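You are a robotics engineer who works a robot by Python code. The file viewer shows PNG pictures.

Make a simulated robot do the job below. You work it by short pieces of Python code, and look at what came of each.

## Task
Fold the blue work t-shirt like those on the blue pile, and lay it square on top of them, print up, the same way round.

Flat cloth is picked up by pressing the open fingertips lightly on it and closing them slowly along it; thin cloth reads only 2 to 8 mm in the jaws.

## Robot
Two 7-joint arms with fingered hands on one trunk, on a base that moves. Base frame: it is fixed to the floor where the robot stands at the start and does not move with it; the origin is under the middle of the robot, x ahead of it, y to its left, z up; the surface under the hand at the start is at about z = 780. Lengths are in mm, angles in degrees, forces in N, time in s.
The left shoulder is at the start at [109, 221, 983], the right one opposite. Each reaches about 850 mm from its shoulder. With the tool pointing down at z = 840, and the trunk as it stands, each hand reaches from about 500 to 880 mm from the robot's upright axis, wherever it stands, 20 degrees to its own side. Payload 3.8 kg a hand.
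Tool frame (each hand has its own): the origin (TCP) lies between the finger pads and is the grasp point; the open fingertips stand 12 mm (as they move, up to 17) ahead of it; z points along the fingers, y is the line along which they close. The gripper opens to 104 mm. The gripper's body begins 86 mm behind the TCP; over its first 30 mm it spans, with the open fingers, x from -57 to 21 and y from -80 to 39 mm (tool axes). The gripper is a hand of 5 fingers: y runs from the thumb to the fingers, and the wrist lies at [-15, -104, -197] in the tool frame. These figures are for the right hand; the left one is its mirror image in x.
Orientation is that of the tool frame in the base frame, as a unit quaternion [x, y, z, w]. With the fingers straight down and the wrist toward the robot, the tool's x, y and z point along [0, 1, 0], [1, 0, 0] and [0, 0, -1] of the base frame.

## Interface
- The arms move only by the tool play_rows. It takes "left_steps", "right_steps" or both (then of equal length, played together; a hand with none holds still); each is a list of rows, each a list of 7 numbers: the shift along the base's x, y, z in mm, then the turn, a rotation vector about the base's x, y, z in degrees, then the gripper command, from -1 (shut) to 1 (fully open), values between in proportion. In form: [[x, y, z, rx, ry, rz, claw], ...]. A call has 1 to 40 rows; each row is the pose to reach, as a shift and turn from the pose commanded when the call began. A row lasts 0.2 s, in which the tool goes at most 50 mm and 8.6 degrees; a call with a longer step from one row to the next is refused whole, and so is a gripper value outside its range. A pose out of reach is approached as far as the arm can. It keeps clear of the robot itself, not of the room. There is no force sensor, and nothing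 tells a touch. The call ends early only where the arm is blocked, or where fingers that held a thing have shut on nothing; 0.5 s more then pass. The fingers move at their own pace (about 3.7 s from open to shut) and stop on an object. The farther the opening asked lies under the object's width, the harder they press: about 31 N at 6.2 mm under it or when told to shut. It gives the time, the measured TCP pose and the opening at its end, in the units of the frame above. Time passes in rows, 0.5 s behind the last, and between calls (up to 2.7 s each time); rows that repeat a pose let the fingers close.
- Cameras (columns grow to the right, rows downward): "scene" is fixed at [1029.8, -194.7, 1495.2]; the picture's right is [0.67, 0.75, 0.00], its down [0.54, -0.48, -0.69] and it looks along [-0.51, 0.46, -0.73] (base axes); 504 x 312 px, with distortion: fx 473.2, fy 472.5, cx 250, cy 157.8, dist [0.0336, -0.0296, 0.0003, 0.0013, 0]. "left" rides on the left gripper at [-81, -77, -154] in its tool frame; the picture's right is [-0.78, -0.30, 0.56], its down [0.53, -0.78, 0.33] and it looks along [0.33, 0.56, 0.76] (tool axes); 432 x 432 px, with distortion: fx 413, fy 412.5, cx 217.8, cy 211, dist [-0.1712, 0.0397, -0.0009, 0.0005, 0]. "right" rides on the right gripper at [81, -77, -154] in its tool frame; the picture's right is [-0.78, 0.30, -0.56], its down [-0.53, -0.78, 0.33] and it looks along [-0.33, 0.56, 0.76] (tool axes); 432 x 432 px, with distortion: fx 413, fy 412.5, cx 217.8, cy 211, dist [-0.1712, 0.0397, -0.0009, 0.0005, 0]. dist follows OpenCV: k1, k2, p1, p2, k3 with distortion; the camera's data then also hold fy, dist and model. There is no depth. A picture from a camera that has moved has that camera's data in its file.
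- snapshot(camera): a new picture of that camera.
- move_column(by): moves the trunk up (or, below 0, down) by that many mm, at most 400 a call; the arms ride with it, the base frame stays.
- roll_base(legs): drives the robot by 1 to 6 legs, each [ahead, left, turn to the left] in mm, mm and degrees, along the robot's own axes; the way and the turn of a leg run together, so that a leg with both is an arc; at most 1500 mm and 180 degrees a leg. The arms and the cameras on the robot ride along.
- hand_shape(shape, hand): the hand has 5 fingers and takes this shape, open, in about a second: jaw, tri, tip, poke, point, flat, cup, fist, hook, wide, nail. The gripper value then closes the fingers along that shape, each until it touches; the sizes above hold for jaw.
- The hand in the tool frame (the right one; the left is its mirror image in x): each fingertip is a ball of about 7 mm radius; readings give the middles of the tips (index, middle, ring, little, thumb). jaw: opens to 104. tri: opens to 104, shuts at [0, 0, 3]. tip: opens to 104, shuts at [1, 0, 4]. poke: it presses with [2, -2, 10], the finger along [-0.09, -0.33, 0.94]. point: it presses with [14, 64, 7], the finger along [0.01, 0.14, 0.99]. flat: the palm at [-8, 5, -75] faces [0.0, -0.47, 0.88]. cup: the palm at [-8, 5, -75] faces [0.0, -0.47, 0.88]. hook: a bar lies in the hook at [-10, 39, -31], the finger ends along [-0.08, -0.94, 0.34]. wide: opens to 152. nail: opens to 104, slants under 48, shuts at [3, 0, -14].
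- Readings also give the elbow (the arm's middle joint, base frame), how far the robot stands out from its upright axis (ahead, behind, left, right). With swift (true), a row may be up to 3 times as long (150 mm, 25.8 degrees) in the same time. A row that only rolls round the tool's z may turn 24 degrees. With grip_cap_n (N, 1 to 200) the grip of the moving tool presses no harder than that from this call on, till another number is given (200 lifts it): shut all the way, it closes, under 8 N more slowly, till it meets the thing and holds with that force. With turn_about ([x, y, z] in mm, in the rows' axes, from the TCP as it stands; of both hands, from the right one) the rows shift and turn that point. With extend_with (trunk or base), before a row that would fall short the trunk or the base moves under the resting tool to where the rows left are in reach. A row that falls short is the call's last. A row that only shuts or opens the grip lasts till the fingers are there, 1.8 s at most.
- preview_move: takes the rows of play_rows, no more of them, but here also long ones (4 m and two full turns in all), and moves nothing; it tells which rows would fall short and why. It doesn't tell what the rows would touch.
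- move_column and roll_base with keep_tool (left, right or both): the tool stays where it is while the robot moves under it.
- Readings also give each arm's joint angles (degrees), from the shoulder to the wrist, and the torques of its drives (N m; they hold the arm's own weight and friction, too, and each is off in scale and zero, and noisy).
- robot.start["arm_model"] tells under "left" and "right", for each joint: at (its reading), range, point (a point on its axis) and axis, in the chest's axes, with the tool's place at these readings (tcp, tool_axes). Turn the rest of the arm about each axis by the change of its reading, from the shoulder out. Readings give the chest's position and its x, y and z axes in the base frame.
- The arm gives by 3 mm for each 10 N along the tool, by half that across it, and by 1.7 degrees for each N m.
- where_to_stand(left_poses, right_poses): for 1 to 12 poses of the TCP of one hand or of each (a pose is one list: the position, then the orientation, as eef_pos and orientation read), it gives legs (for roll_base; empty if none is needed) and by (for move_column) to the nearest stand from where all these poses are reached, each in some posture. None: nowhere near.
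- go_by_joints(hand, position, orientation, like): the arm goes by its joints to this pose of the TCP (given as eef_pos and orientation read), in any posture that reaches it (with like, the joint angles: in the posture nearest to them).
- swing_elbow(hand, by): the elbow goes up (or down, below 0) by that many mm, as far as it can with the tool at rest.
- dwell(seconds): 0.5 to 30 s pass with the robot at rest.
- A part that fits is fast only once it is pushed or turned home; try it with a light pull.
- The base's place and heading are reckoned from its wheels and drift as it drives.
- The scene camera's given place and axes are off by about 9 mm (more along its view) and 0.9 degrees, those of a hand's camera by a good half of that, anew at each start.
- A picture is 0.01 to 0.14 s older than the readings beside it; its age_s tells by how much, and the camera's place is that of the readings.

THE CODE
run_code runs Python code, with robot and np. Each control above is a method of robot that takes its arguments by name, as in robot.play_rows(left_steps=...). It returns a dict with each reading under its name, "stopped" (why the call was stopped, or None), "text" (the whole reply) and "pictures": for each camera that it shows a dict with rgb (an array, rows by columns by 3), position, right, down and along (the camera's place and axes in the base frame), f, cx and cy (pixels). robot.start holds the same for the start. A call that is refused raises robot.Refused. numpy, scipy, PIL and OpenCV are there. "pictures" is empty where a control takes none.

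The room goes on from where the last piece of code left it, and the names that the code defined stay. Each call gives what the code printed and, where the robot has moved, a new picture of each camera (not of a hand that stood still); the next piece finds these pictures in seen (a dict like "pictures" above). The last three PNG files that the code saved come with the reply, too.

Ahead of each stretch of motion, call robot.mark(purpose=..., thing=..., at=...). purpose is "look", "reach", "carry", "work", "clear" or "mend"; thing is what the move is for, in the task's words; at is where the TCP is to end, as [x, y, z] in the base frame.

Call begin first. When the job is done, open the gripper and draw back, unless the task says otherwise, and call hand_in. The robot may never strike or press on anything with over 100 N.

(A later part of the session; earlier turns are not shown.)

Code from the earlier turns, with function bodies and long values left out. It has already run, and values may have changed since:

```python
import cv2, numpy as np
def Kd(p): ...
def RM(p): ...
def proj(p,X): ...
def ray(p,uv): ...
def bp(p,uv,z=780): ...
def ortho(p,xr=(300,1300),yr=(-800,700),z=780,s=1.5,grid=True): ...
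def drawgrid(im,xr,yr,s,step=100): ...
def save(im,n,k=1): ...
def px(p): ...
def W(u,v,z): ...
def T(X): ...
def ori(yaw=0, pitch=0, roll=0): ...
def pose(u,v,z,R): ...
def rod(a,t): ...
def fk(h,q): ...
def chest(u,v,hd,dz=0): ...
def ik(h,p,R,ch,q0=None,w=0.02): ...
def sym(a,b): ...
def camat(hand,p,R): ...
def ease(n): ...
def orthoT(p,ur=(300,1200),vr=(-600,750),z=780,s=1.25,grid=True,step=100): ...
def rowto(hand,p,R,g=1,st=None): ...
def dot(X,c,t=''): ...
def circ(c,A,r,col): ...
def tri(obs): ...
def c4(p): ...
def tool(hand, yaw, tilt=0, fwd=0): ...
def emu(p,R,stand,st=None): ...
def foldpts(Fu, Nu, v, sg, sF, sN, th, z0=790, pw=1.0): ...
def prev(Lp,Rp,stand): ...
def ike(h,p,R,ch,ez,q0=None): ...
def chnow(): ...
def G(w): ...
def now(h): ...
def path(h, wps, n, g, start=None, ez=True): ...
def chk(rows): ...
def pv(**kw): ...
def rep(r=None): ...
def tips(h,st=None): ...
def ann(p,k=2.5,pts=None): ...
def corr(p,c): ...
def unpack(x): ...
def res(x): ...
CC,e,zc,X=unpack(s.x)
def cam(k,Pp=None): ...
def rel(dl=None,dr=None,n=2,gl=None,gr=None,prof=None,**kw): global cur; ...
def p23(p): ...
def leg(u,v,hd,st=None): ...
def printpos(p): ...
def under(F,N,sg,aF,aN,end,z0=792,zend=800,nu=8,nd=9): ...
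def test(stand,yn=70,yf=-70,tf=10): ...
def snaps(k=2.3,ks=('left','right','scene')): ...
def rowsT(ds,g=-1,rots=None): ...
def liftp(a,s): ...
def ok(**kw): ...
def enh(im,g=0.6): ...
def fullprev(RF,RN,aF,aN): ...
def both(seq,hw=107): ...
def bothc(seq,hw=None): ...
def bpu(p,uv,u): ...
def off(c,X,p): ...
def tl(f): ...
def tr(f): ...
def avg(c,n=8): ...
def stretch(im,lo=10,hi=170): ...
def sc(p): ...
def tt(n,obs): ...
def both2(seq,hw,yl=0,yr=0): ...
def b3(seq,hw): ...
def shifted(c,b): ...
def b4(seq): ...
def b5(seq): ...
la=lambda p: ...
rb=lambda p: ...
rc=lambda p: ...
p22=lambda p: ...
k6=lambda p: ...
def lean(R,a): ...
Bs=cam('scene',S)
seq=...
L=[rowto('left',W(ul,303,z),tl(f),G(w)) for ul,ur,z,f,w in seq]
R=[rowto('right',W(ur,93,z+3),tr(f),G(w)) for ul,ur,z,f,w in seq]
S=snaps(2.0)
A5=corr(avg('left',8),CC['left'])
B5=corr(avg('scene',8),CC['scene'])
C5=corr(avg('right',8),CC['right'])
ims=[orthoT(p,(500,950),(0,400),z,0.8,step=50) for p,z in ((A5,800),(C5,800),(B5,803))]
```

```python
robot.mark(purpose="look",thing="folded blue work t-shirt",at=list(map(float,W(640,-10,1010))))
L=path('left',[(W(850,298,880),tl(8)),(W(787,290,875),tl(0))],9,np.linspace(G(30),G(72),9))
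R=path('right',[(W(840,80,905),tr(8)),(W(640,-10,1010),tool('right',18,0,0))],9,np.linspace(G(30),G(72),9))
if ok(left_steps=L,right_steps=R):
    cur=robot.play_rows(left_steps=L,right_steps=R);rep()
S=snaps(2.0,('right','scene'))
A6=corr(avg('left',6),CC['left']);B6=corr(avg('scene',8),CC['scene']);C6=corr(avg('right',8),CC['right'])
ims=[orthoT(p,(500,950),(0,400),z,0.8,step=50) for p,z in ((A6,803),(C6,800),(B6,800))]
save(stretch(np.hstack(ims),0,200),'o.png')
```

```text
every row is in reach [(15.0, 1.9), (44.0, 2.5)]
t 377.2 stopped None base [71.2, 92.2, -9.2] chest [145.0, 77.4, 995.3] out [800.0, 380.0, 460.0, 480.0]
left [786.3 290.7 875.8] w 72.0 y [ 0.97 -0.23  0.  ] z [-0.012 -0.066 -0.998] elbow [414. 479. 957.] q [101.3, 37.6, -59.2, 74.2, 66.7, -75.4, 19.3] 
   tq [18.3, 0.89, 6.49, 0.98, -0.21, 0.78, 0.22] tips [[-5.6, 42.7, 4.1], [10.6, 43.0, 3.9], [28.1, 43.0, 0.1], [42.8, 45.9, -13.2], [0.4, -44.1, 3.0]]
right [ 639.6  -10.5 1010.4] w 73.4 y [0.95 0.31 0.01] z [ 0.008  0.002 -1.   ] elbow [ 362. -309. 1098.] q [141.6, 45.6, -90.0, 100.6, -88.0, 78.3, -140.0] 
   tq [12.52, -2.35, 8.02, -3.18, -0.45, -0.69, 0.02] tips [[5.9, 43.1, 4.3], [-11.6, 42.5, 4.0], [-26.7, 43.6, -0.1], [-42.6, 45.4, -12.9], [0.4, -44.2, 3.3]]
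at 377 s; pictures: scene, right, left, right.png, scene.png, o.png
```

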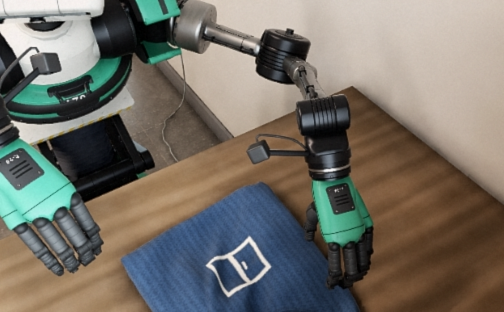

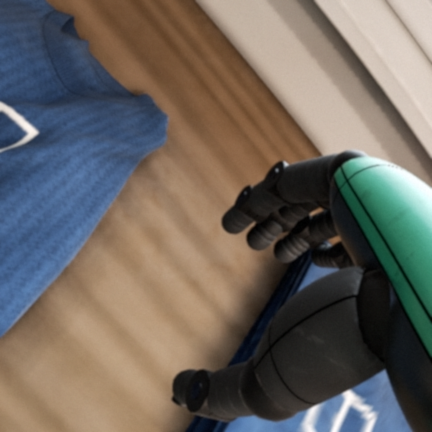

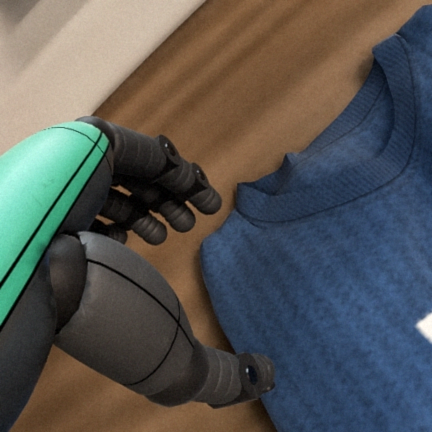

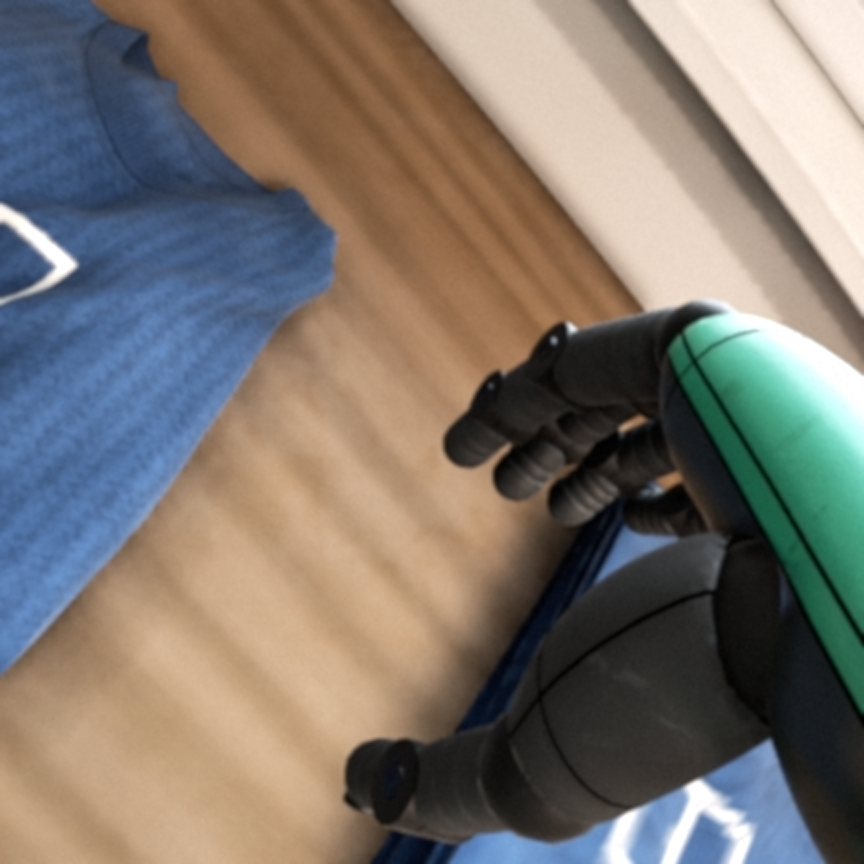

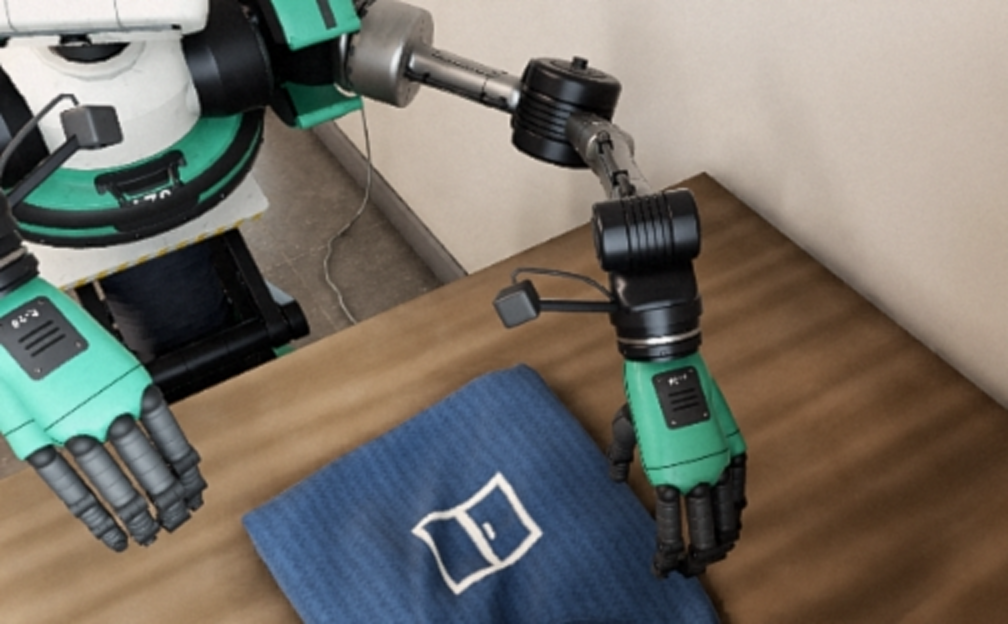

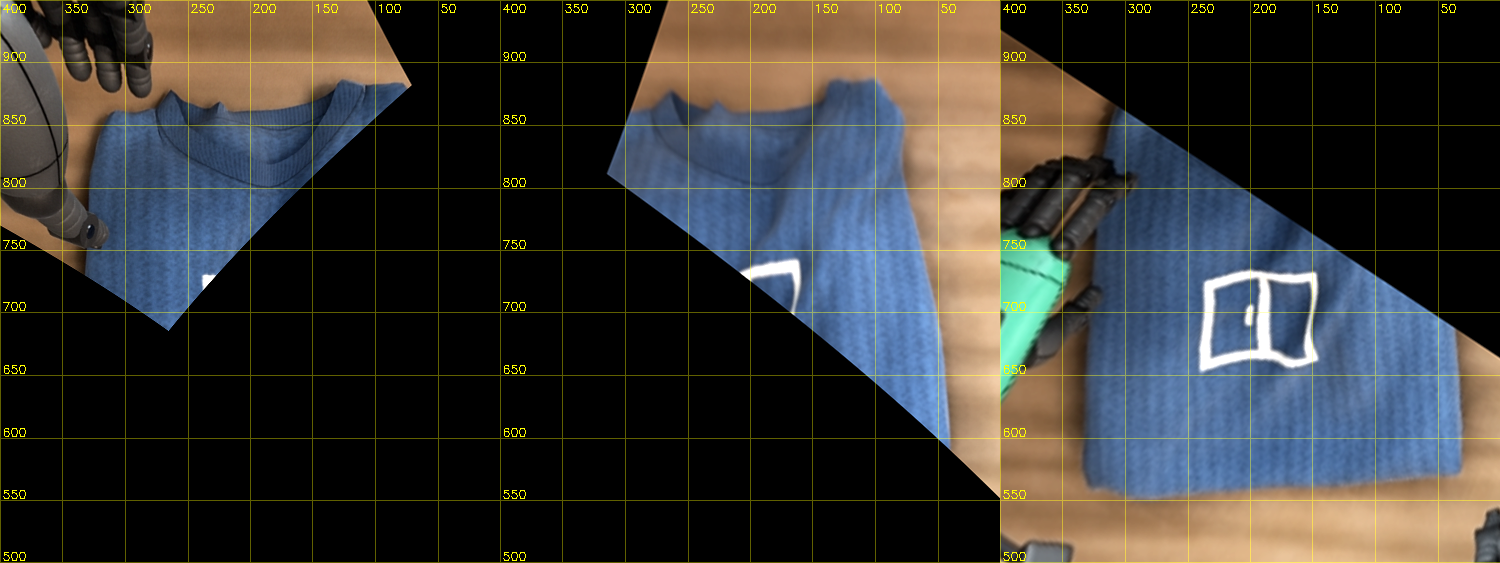

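```python
robot.mark(purpose="reach",thing="folded blue work t-shirt",at=list(map(float,W(797,112,803))))
RL=tool('left',-9.5,-4,1);RR=tool('right',16.5,-4,1)
n=10
R=path('right',[(W(780,100,880),RR),(W(797,112,804),RR)],n,G(76))
L=path('left',[(W(784,289,799),RL)],n,G(76))
if ok(left_steps=L,right_steps=R):
    cur=robot.play_rows(left_steps=L,right_steps=R);rep()
S=snaps(2.0)
print(T(tips('left')).round(1),T(tips('right')).round(1))
```

```text
every row is in reach [(10.0, 0.5), (37.0, 0.7)]
t 379.7 stopped None base [71.2, 92.2, -9.2] chest [144.5, 77.4, 995.2] out [820.0, 380.0, 470.0, 360.0]
left [784.1 288.  802.4] w 76.0 y [ 0.99 -0.16  0.02] z [ 0.003 -0.076 -0.997] elbow [402. 489. 927.] q [94.3, 40.3, -62.6, 79.0, 62.0, -67.6, 26.7] 
   tq [14.95, 1.06, 4.75, 0.46, -0.14, 0.3, 0.09] tips [[-6.1, 44.8, 3.8], [10.7, 45.1, 3.3], [27.7, 45.8, -0.1], [41.8, 45.5, -14.0], [-0.2, -46.0, 2.6]]
right [797.3 112.1 805.2] w 77.8 y [0.96 0.28 0.01] z [-0.006  0.072 -0.997] elbow [ 457. -164. 1013.] q [117.7, 14.1, -99.1, 61.5, -99.2, 53.0, -141.8] 
   tq [17.39, 0.92, 6.39, -1.5, -0.43, -0.77, 0.03] tips [[5.6, 43.9, 4.6], [-11.1, 45.1, 3.9], [-27.8, 45.3, -0.3], [-41.7, 42.6, -12.6], [0.2, -45.6, 2.9]]
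[[827.3 274.3 799.8]
 [830.3 290.8 799. ]
 [833.8 307.7 801.1]
 [835.8 322.7 813.9]
 [738.7 295.2 799.1]] [[837.7 130.3 801.6]
 [843.6 114.6 801.2]
 [848.6  98.4 804.2]
 [850.   83.4 815.4]
 [753.5  99.6 801.7]]
at 380 s; pictures: scene, right, left, left.png, right.png, scene.png
```

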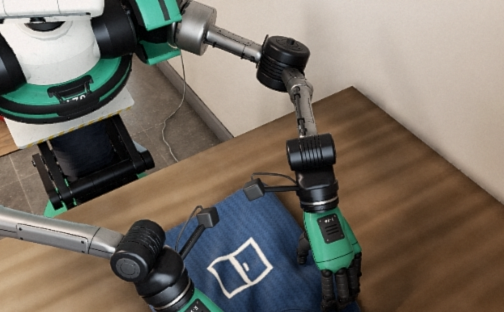

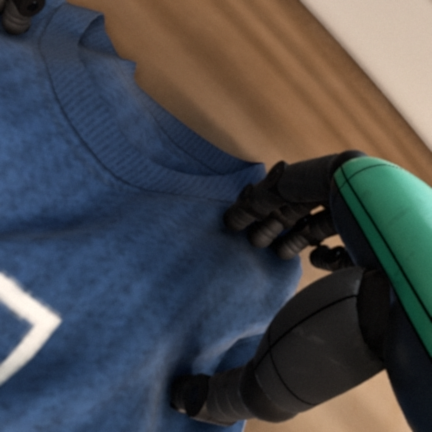

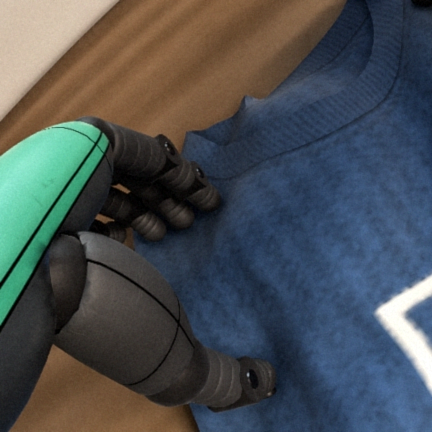

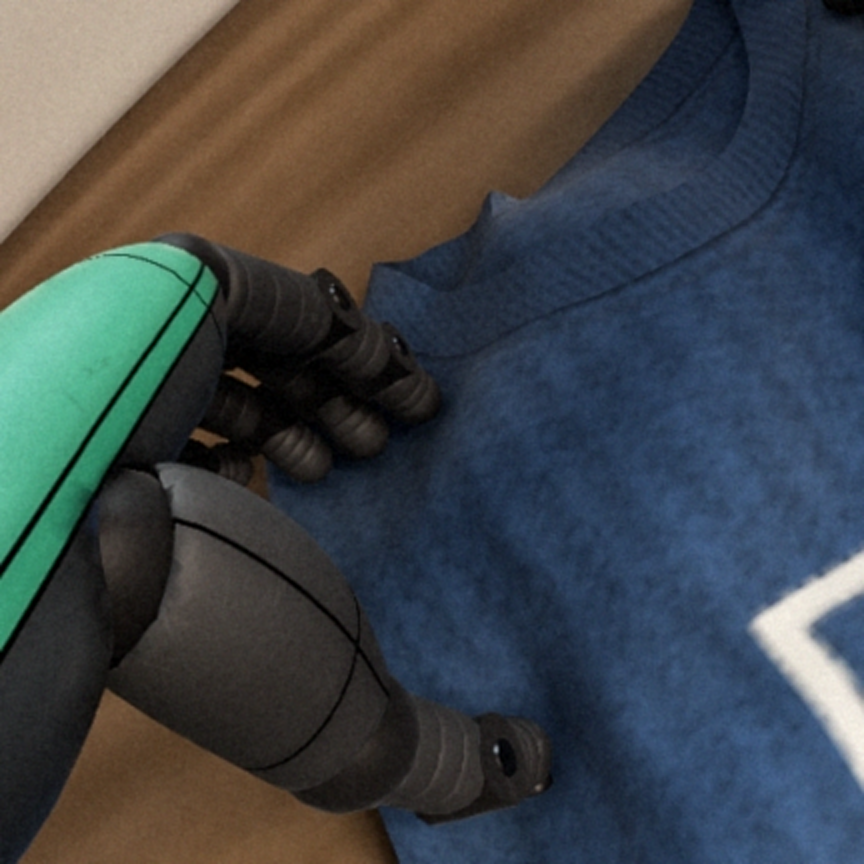

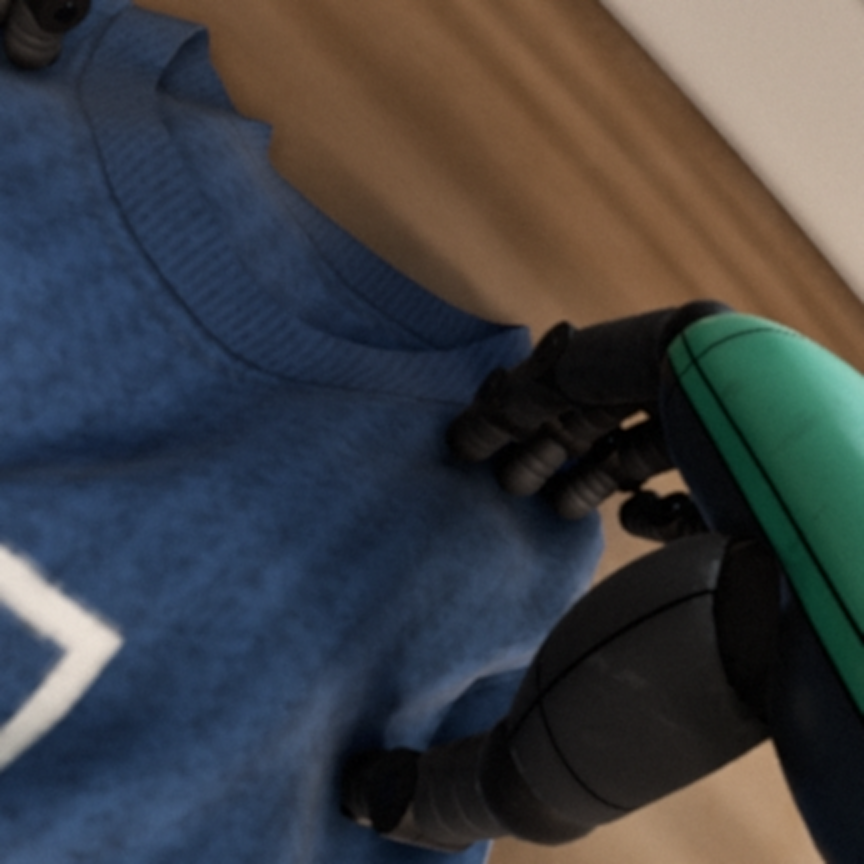

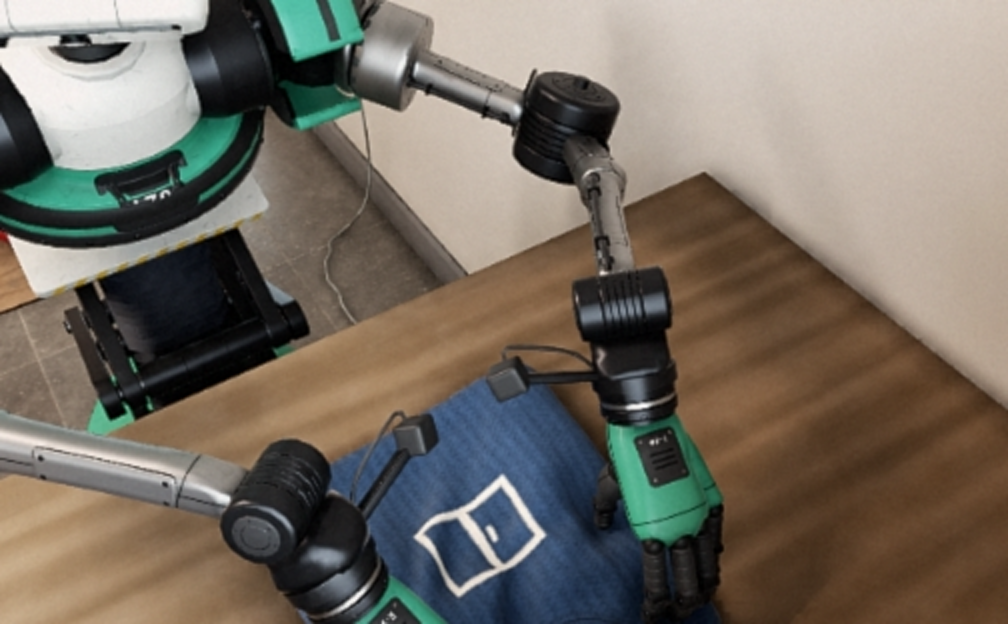

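```python
ws=[76,70,64,58,52,46,40,34,28,22,16,10,4,0,0]
gg=[G(w) for w in ws]
pr=[1.0]*len(ws)
rel((0,0,-1.5),(0,0,-4),gl=gg,gr=gg,prof=pr)
rep()
S=snaps(2.0)
print(T(tips('left')).round(1),T(tips('right')).round(1))
```

```text
t 387.0 stopped None base [71.2, 92.2, -9.2] chest [144.5, 77.2, 995.0] out [800.0, 380.0, 470.0, 360.0]
left [784.  287.6 801.1] w 10.8 y [ 0.99 -0.17  0.02] z [ 0.007 -0.078 -0.997] elbow [401. 491. 926.] q [94.0, 40.6, -62.6, 79.5, 61.7, -67.1, 26.9] 
   tq [14.3, 2.32, 4.85, 0.16, -0.39, -0.05, 0.08] tips [[-5.2, 14.9, 4.3], [11.2, 14.5, 3.3], [26.6, 10.9, 1.0], [43.0, 9.4, -12.1], [-1.2, -4.2, -0.7]]
right [796.9 112.5 803. ] w 12.6 y [0.96 0.29 0.02] z [-0.005  0.076 -0.997] elbow [ 457. -166. 1011.] q [117.5, 14.3, -99.3, 61.9, -99.5, 52.6, -141.5] 
   tq [15.68, 0.9, 5.42, -1.85, -0.4, -0.17, -0.04] tips [[2.2, 15.6, 3.9], [-11.5, 14.3, 2.7], [-27.6, 10.9, 1.3], [-43.7, 11.2, -12.4], [1.0, -6.1, 0.4]]
[[797.9 279.7 797.5]
 [800.2 295.9 797.3]
 [799.2 311.8 798.3]
 [800.4 329.2 810.1]
 [779.7 287.2 801.8]] [[811.2 119.3 799.5]
 [813.9 105.8 799.7]
 [815.3  89.3 799.9]
 [820.3  73.  812.3]
 [790.8 111.7 802.6]]
at 388 s; pictures: scene, right, left, left.png, right.png, scene.png
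```

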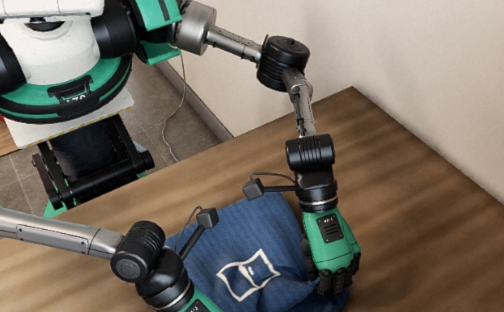

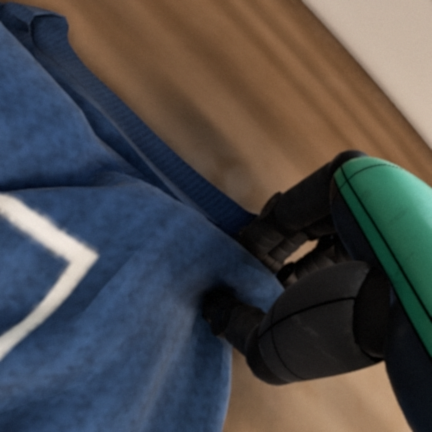

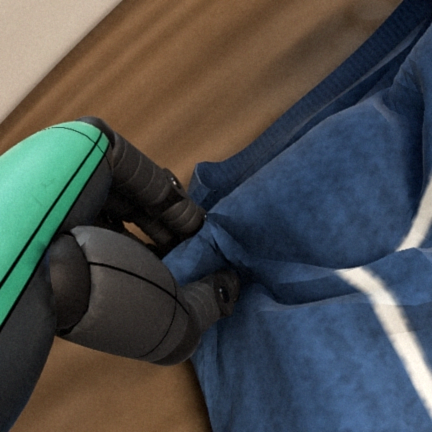

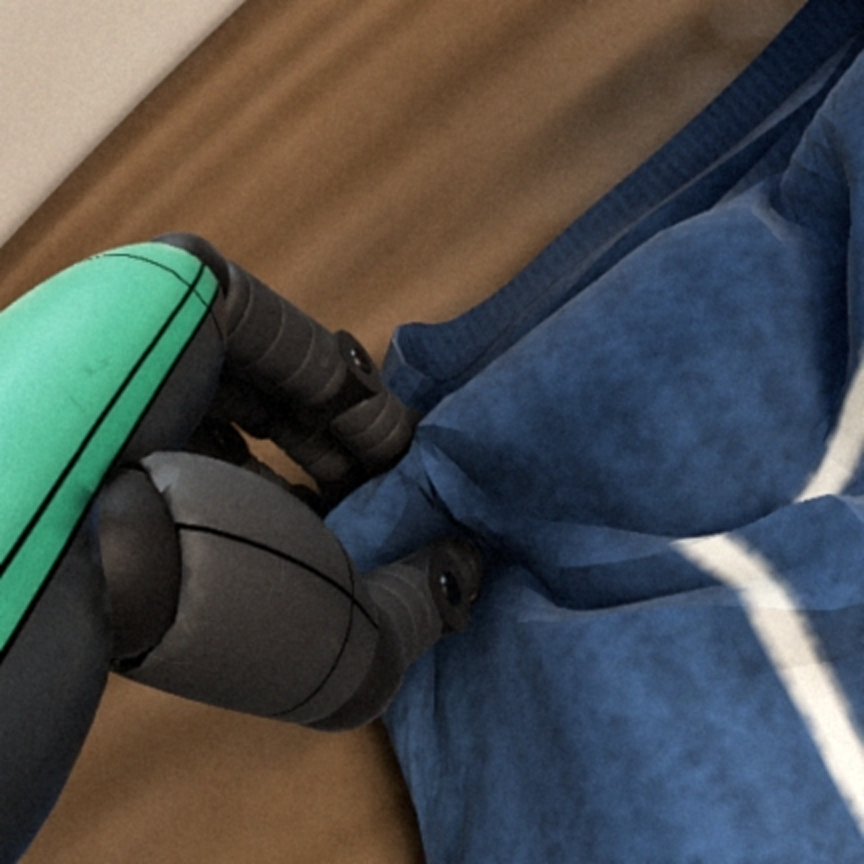

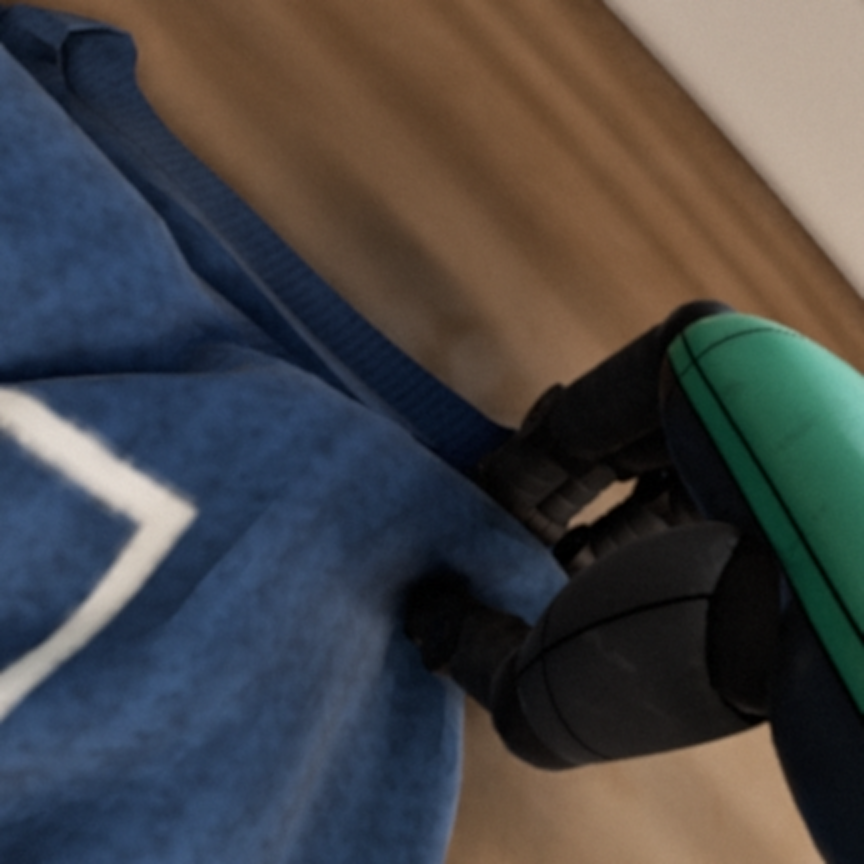

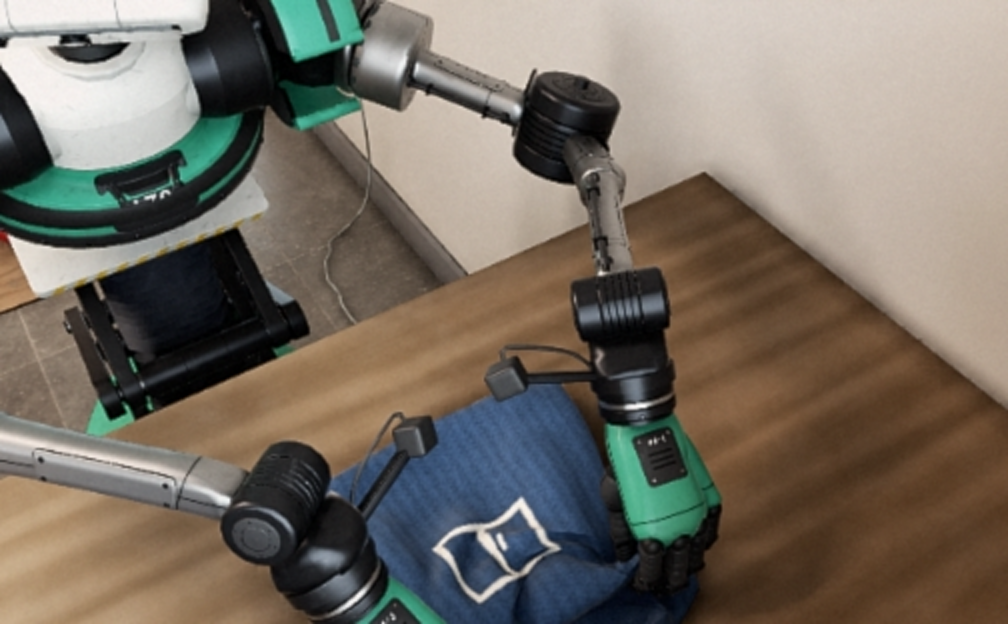

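```python
robot.mark(purpose="carry",thing="folded blue work t-shirt",at=list(map(float,W(780,290,1110))))
L=path('left',[(W(780,290,885),RL)],5,-1);R=path('right',[(W(790,109,885),RR)],5,-1)
if ok(left_steps=L,right_steps=R):
    cur=robot.play_rows(left_steps=L,right_steps=R);rep()
S=snaps(2.0)
```

```text
every row is in reach [(21.0, 0.1), (20.0, 0.1)]
t 389.0 stopped None base [71.2, 92.2, -9.2] chest [145.5, 77.3, 994.8] out [790.0, 380.0, 460.0, 360.0]
left [780.3 290.6 881.5] w 6.8 y [ 0.99 -0.16  0.02] z [ 0.006 -0.071 -0.997] elbow [410. 486. 956.] q [101.2, 39.0, -59.1, 78.2, 64.1, -76.5, 25.5] 
   tq [18.29, 1.63, 6.81, 0.42, -0.65, 0.64, 0.16] tips [[-2.4, 14.0, 3.6], [9.7, 13.3, 4.5], [28.2, 8.1, 1.0], [42.8, 8.9, -12.1], [-1.2, -4.2, -0.7]]
right [790.8 109.  881.7] w 11.5 y [0.96 0.29 0.01] z [-0.008  0.071 -0.997] elbow [ 451. -167. 1045.] q [123.9, 14.8, -95.2, 61.7, -95.3, 60.3, -144.5] 
   tq [18.06, 1.06, 6.97, -2.8, -0.55, -0.63, 0.01] tips [[0.6, 14.5, 4.1], [-11.8, 13.2, 3.5], [-27.9, 8.5, -0.3], [-43.5, 9.9, -12.3], [1.1, -4.5, -0.2]]
at 390 s; pictures: scene, right, left, left.png, right.png, scene.png
```

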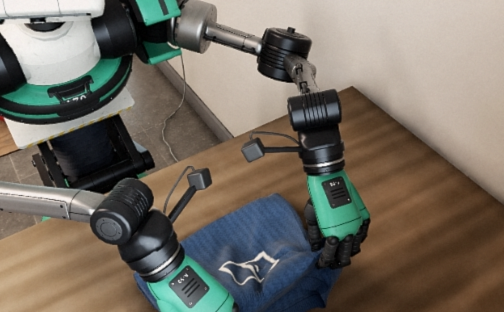

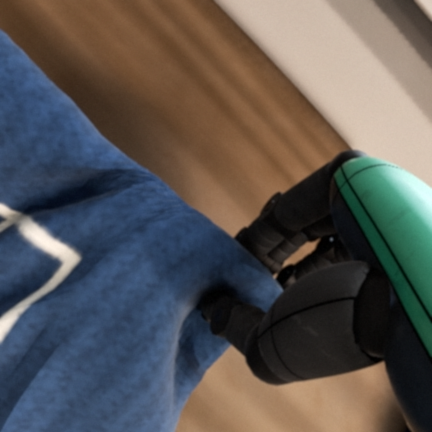

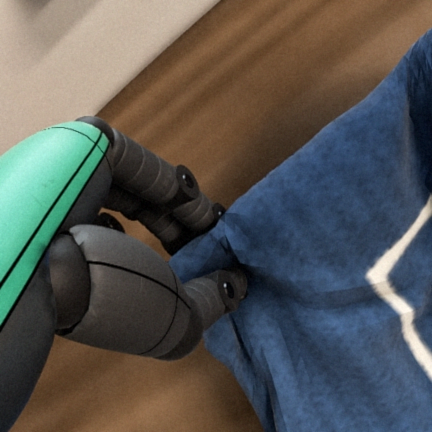

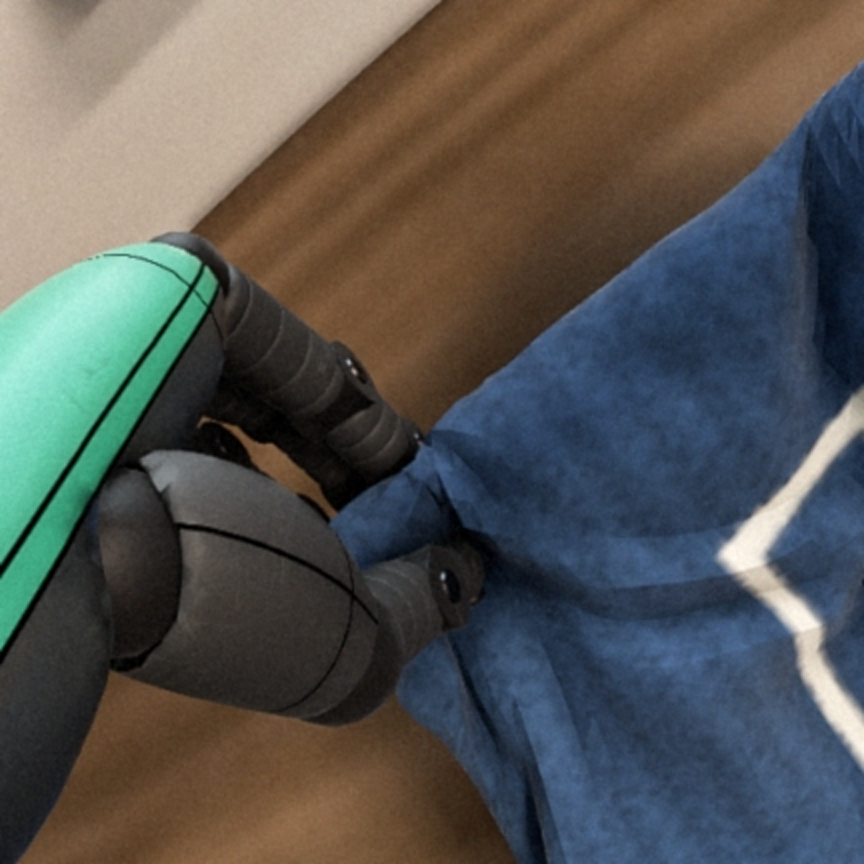

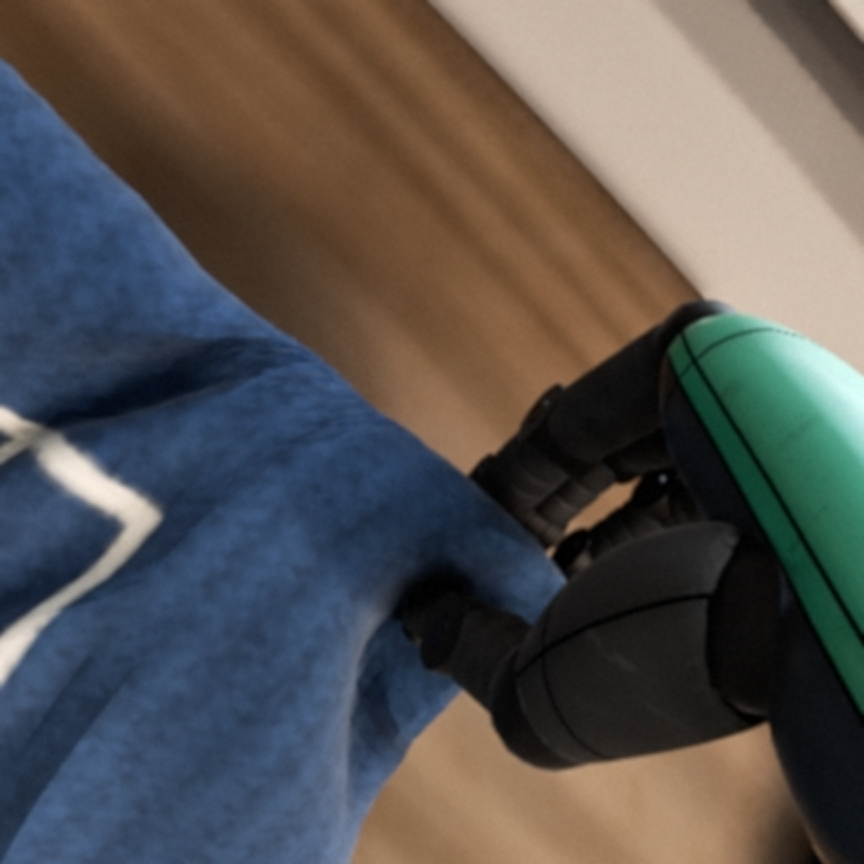

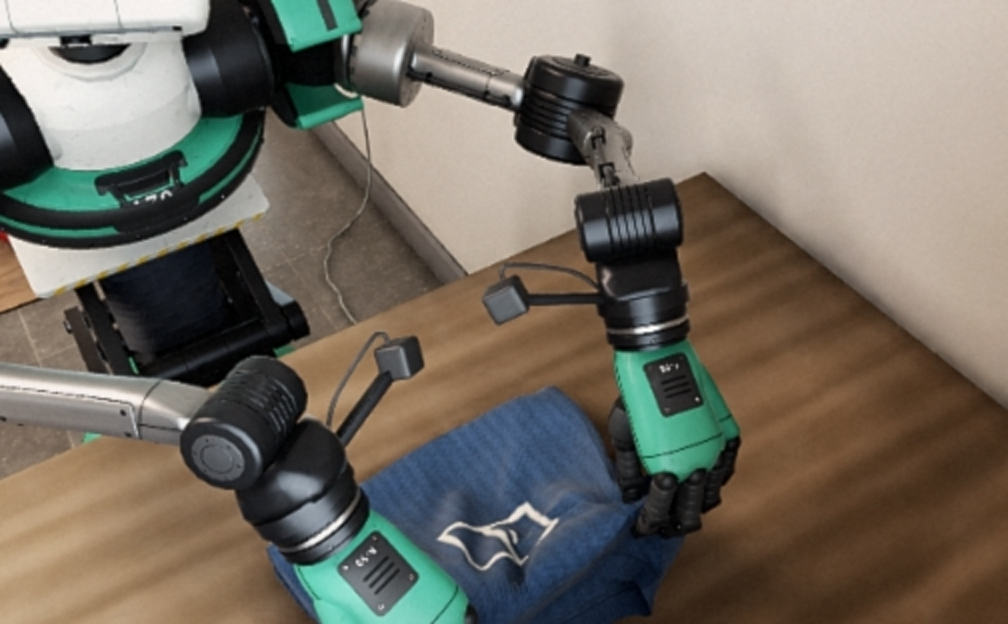

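```python
L=path('left',[(W(745,291,975),tl(0))],5,-1);R=path('right',[(W(747,108,975),tr(0))],5,-1)
if ok(left_steps=L,right_steps=R):
    cur=robot.play_rows(left_steps=L,right_steps=R);rep()
S=snaps(2.0,('left','right'))
B7=corr(avg('scene',10),CC['scene'])
save(stretch(B7['f32'][130:312,130:400],5,150),'z.png',4.5)
```

```text
every row is in reach [(25.0, 1.0), (26.0, 0.9)]
t 391.3 stopped None base [71.2, 92.2, -9.2] chest [145.6, 77.2, 994.5] out [750.0, 380.0, 470.0, 360.0]
left [745.1 290.8 975.1] w 5.4 y [ 0.97 -0.23  0.  ] z [-0.012 -0.063 -0.998] elbow [410. 487. 996.] q [110.4, 39.1, -56.2, 78.7, 70.8, -87.2, 22.2] 
   tq [18.04, 0.96, 6.53, -0.1, -0.33, 0.69, 0.12] tips [[-7.4, 14.7, 5.2], [10.1, 13.2, 5.1], [27.8, 7.6, 1.3], [43.0, 7.0, -12.1], [-4.5, -4.6, 0.7]]
right [746.8 108.1 975.7] w 11.2 y [0.97 0.22 0.  ] z [-0.014  0.072 -0.997] elbow [ 434. -178. 1091.] q [133.3, 17.0, -91.7, 67.6, -92.5, 71.5, -138.0] 
   tq [17.0, 1.25, 7.21, -3.26, -0.52, -0.67, -0.02] tips [[0.6, 14.5, 4.1], [-11.8, 13.2, 3.5], [-27.9, 8.5, -0.3], [-42.8, 9.1, -12.6], [0.7, -6.3, 0.1]]
at 392 s; pictures: scene, right, left, left.png, right.png, z.png
```

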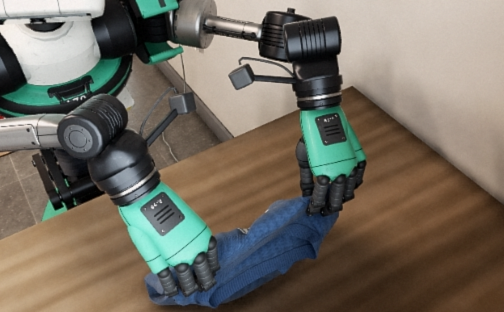

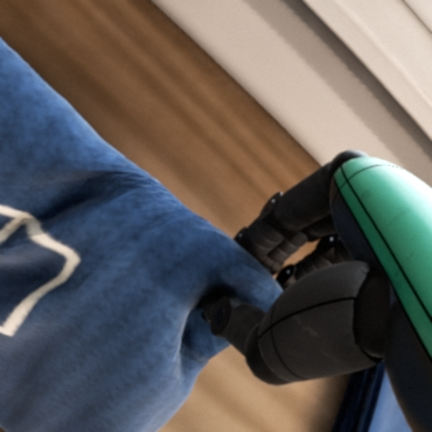

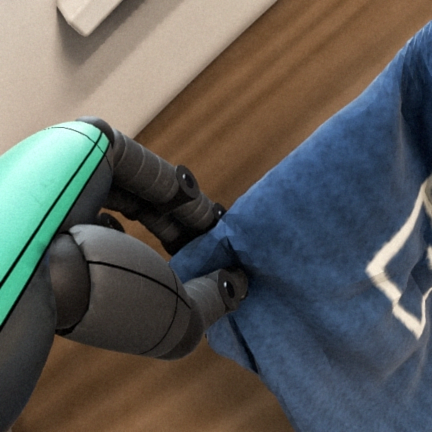

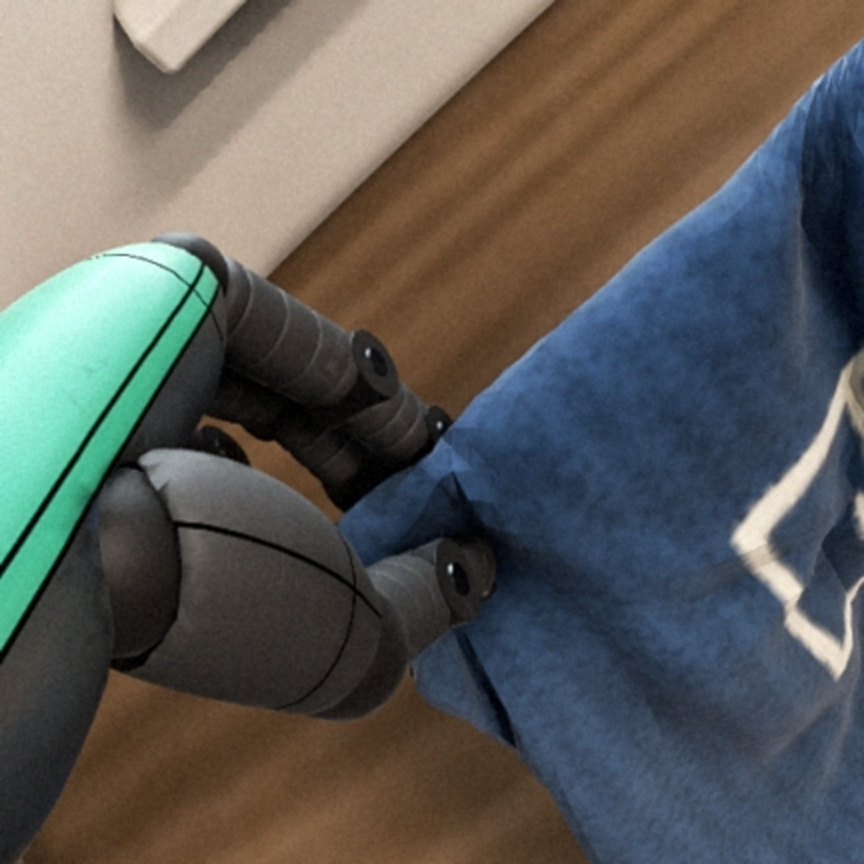

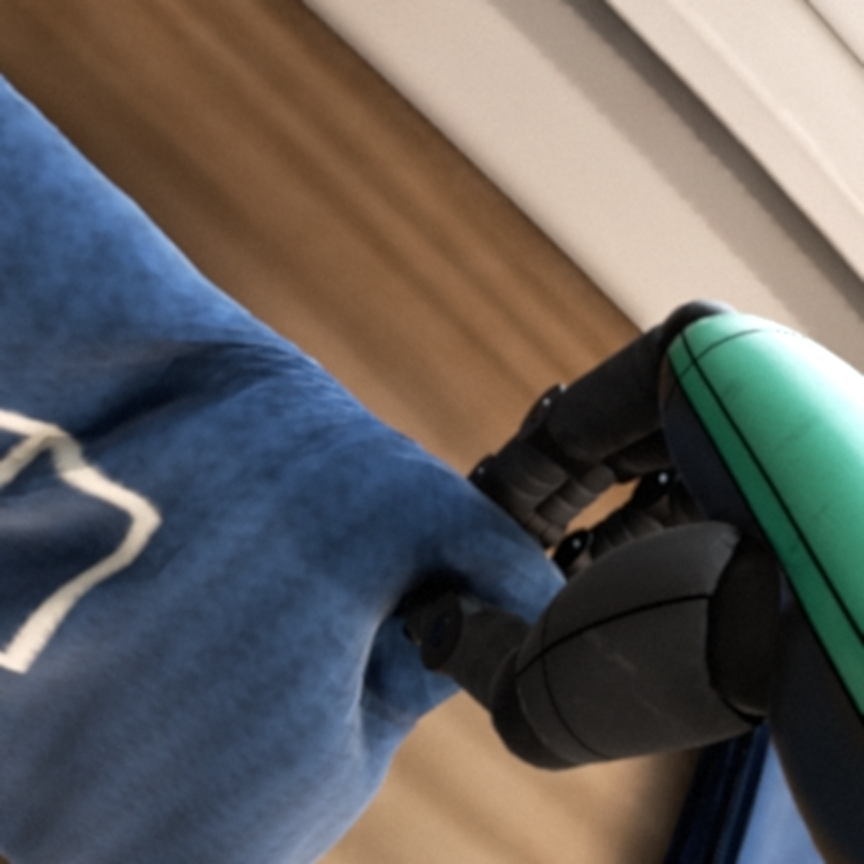

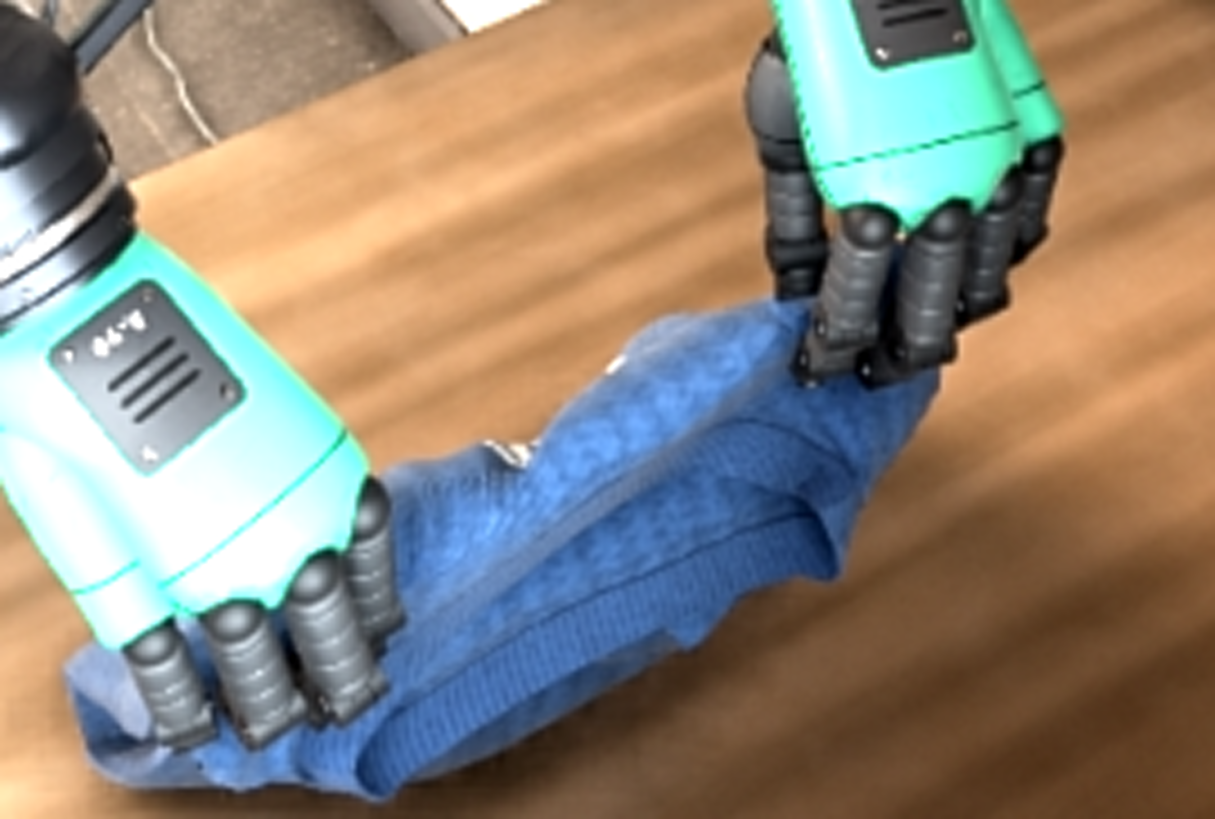

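```python
L=path('left',[(W(700,288,1060),tl(0)),(W(640,215,1105),tl(0))],8,-1);R=path('right',[(W(701,105,1060),tr(0)),(W(640,32,1105),tr(0))],8,-1)
if ok(left_steps=L,right_steps=R):
    cur=robot.play_rows(left_steps=L,right_steps=R);rep()
S=snaps(2.0,('left','right'))
B8=corr(avg('scene',10),CC['scene'])
save(stretch(B8['f32'][60:312,20:320],5,170),'z.png',4)
```

```text
every row is in reach [(30.0, 0.1), (30.0, 0.1)]
t 393.9 stopped None base [71.2, 92.1, -9.2] chest [145.8, 76.9, 993.8] out [640.0, 380.0, 440.0, 420.0]
left [ 639.8  214.8 1104.3] w 5.4 y [ 0.97 -0.22 -0.  ] z [-0.018 -0.066 -0.998] elbow [ 415.  455. 1065.] q [125.8, 32.0, -53.2, 85.0, 77.1, -105.1, 37.5] 
   tq [14.9, 0.34, 5.55, -1.78, -0.48, 0.63, 0.14] tips [[-7.4, 14.7, 5.2], [10.1, 13.2, 5.1], [27.8, 7.6, 1.3], [43.0, 7.0, -12.1], [-4.5, -4.6, 0.7]]
right [ 640.2   31.5 1104.4] w 11.2 y [ 0.98  0.22 -0.  ] z [-0.017  0.064 -0.998] elbow [ 377. -252. 1140.] q [147.7, 32.2, -85.0, 82.9, -83.1, 87.6, -136.9] 
   tq [13.65, -0.94, 6.52, -3.68, -0.58, -0.62, 0.01] tips [[0.6, 14.5, 4.1], [-11.8, 13.2, 3.5], [-27.9, 8.5, -0.3], [-42.8, 9.1, -12.6], [0.7, -6.3, 0.1]]
at 396 s; pictures: scene, right, left, left.png, right.png, z.png
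```

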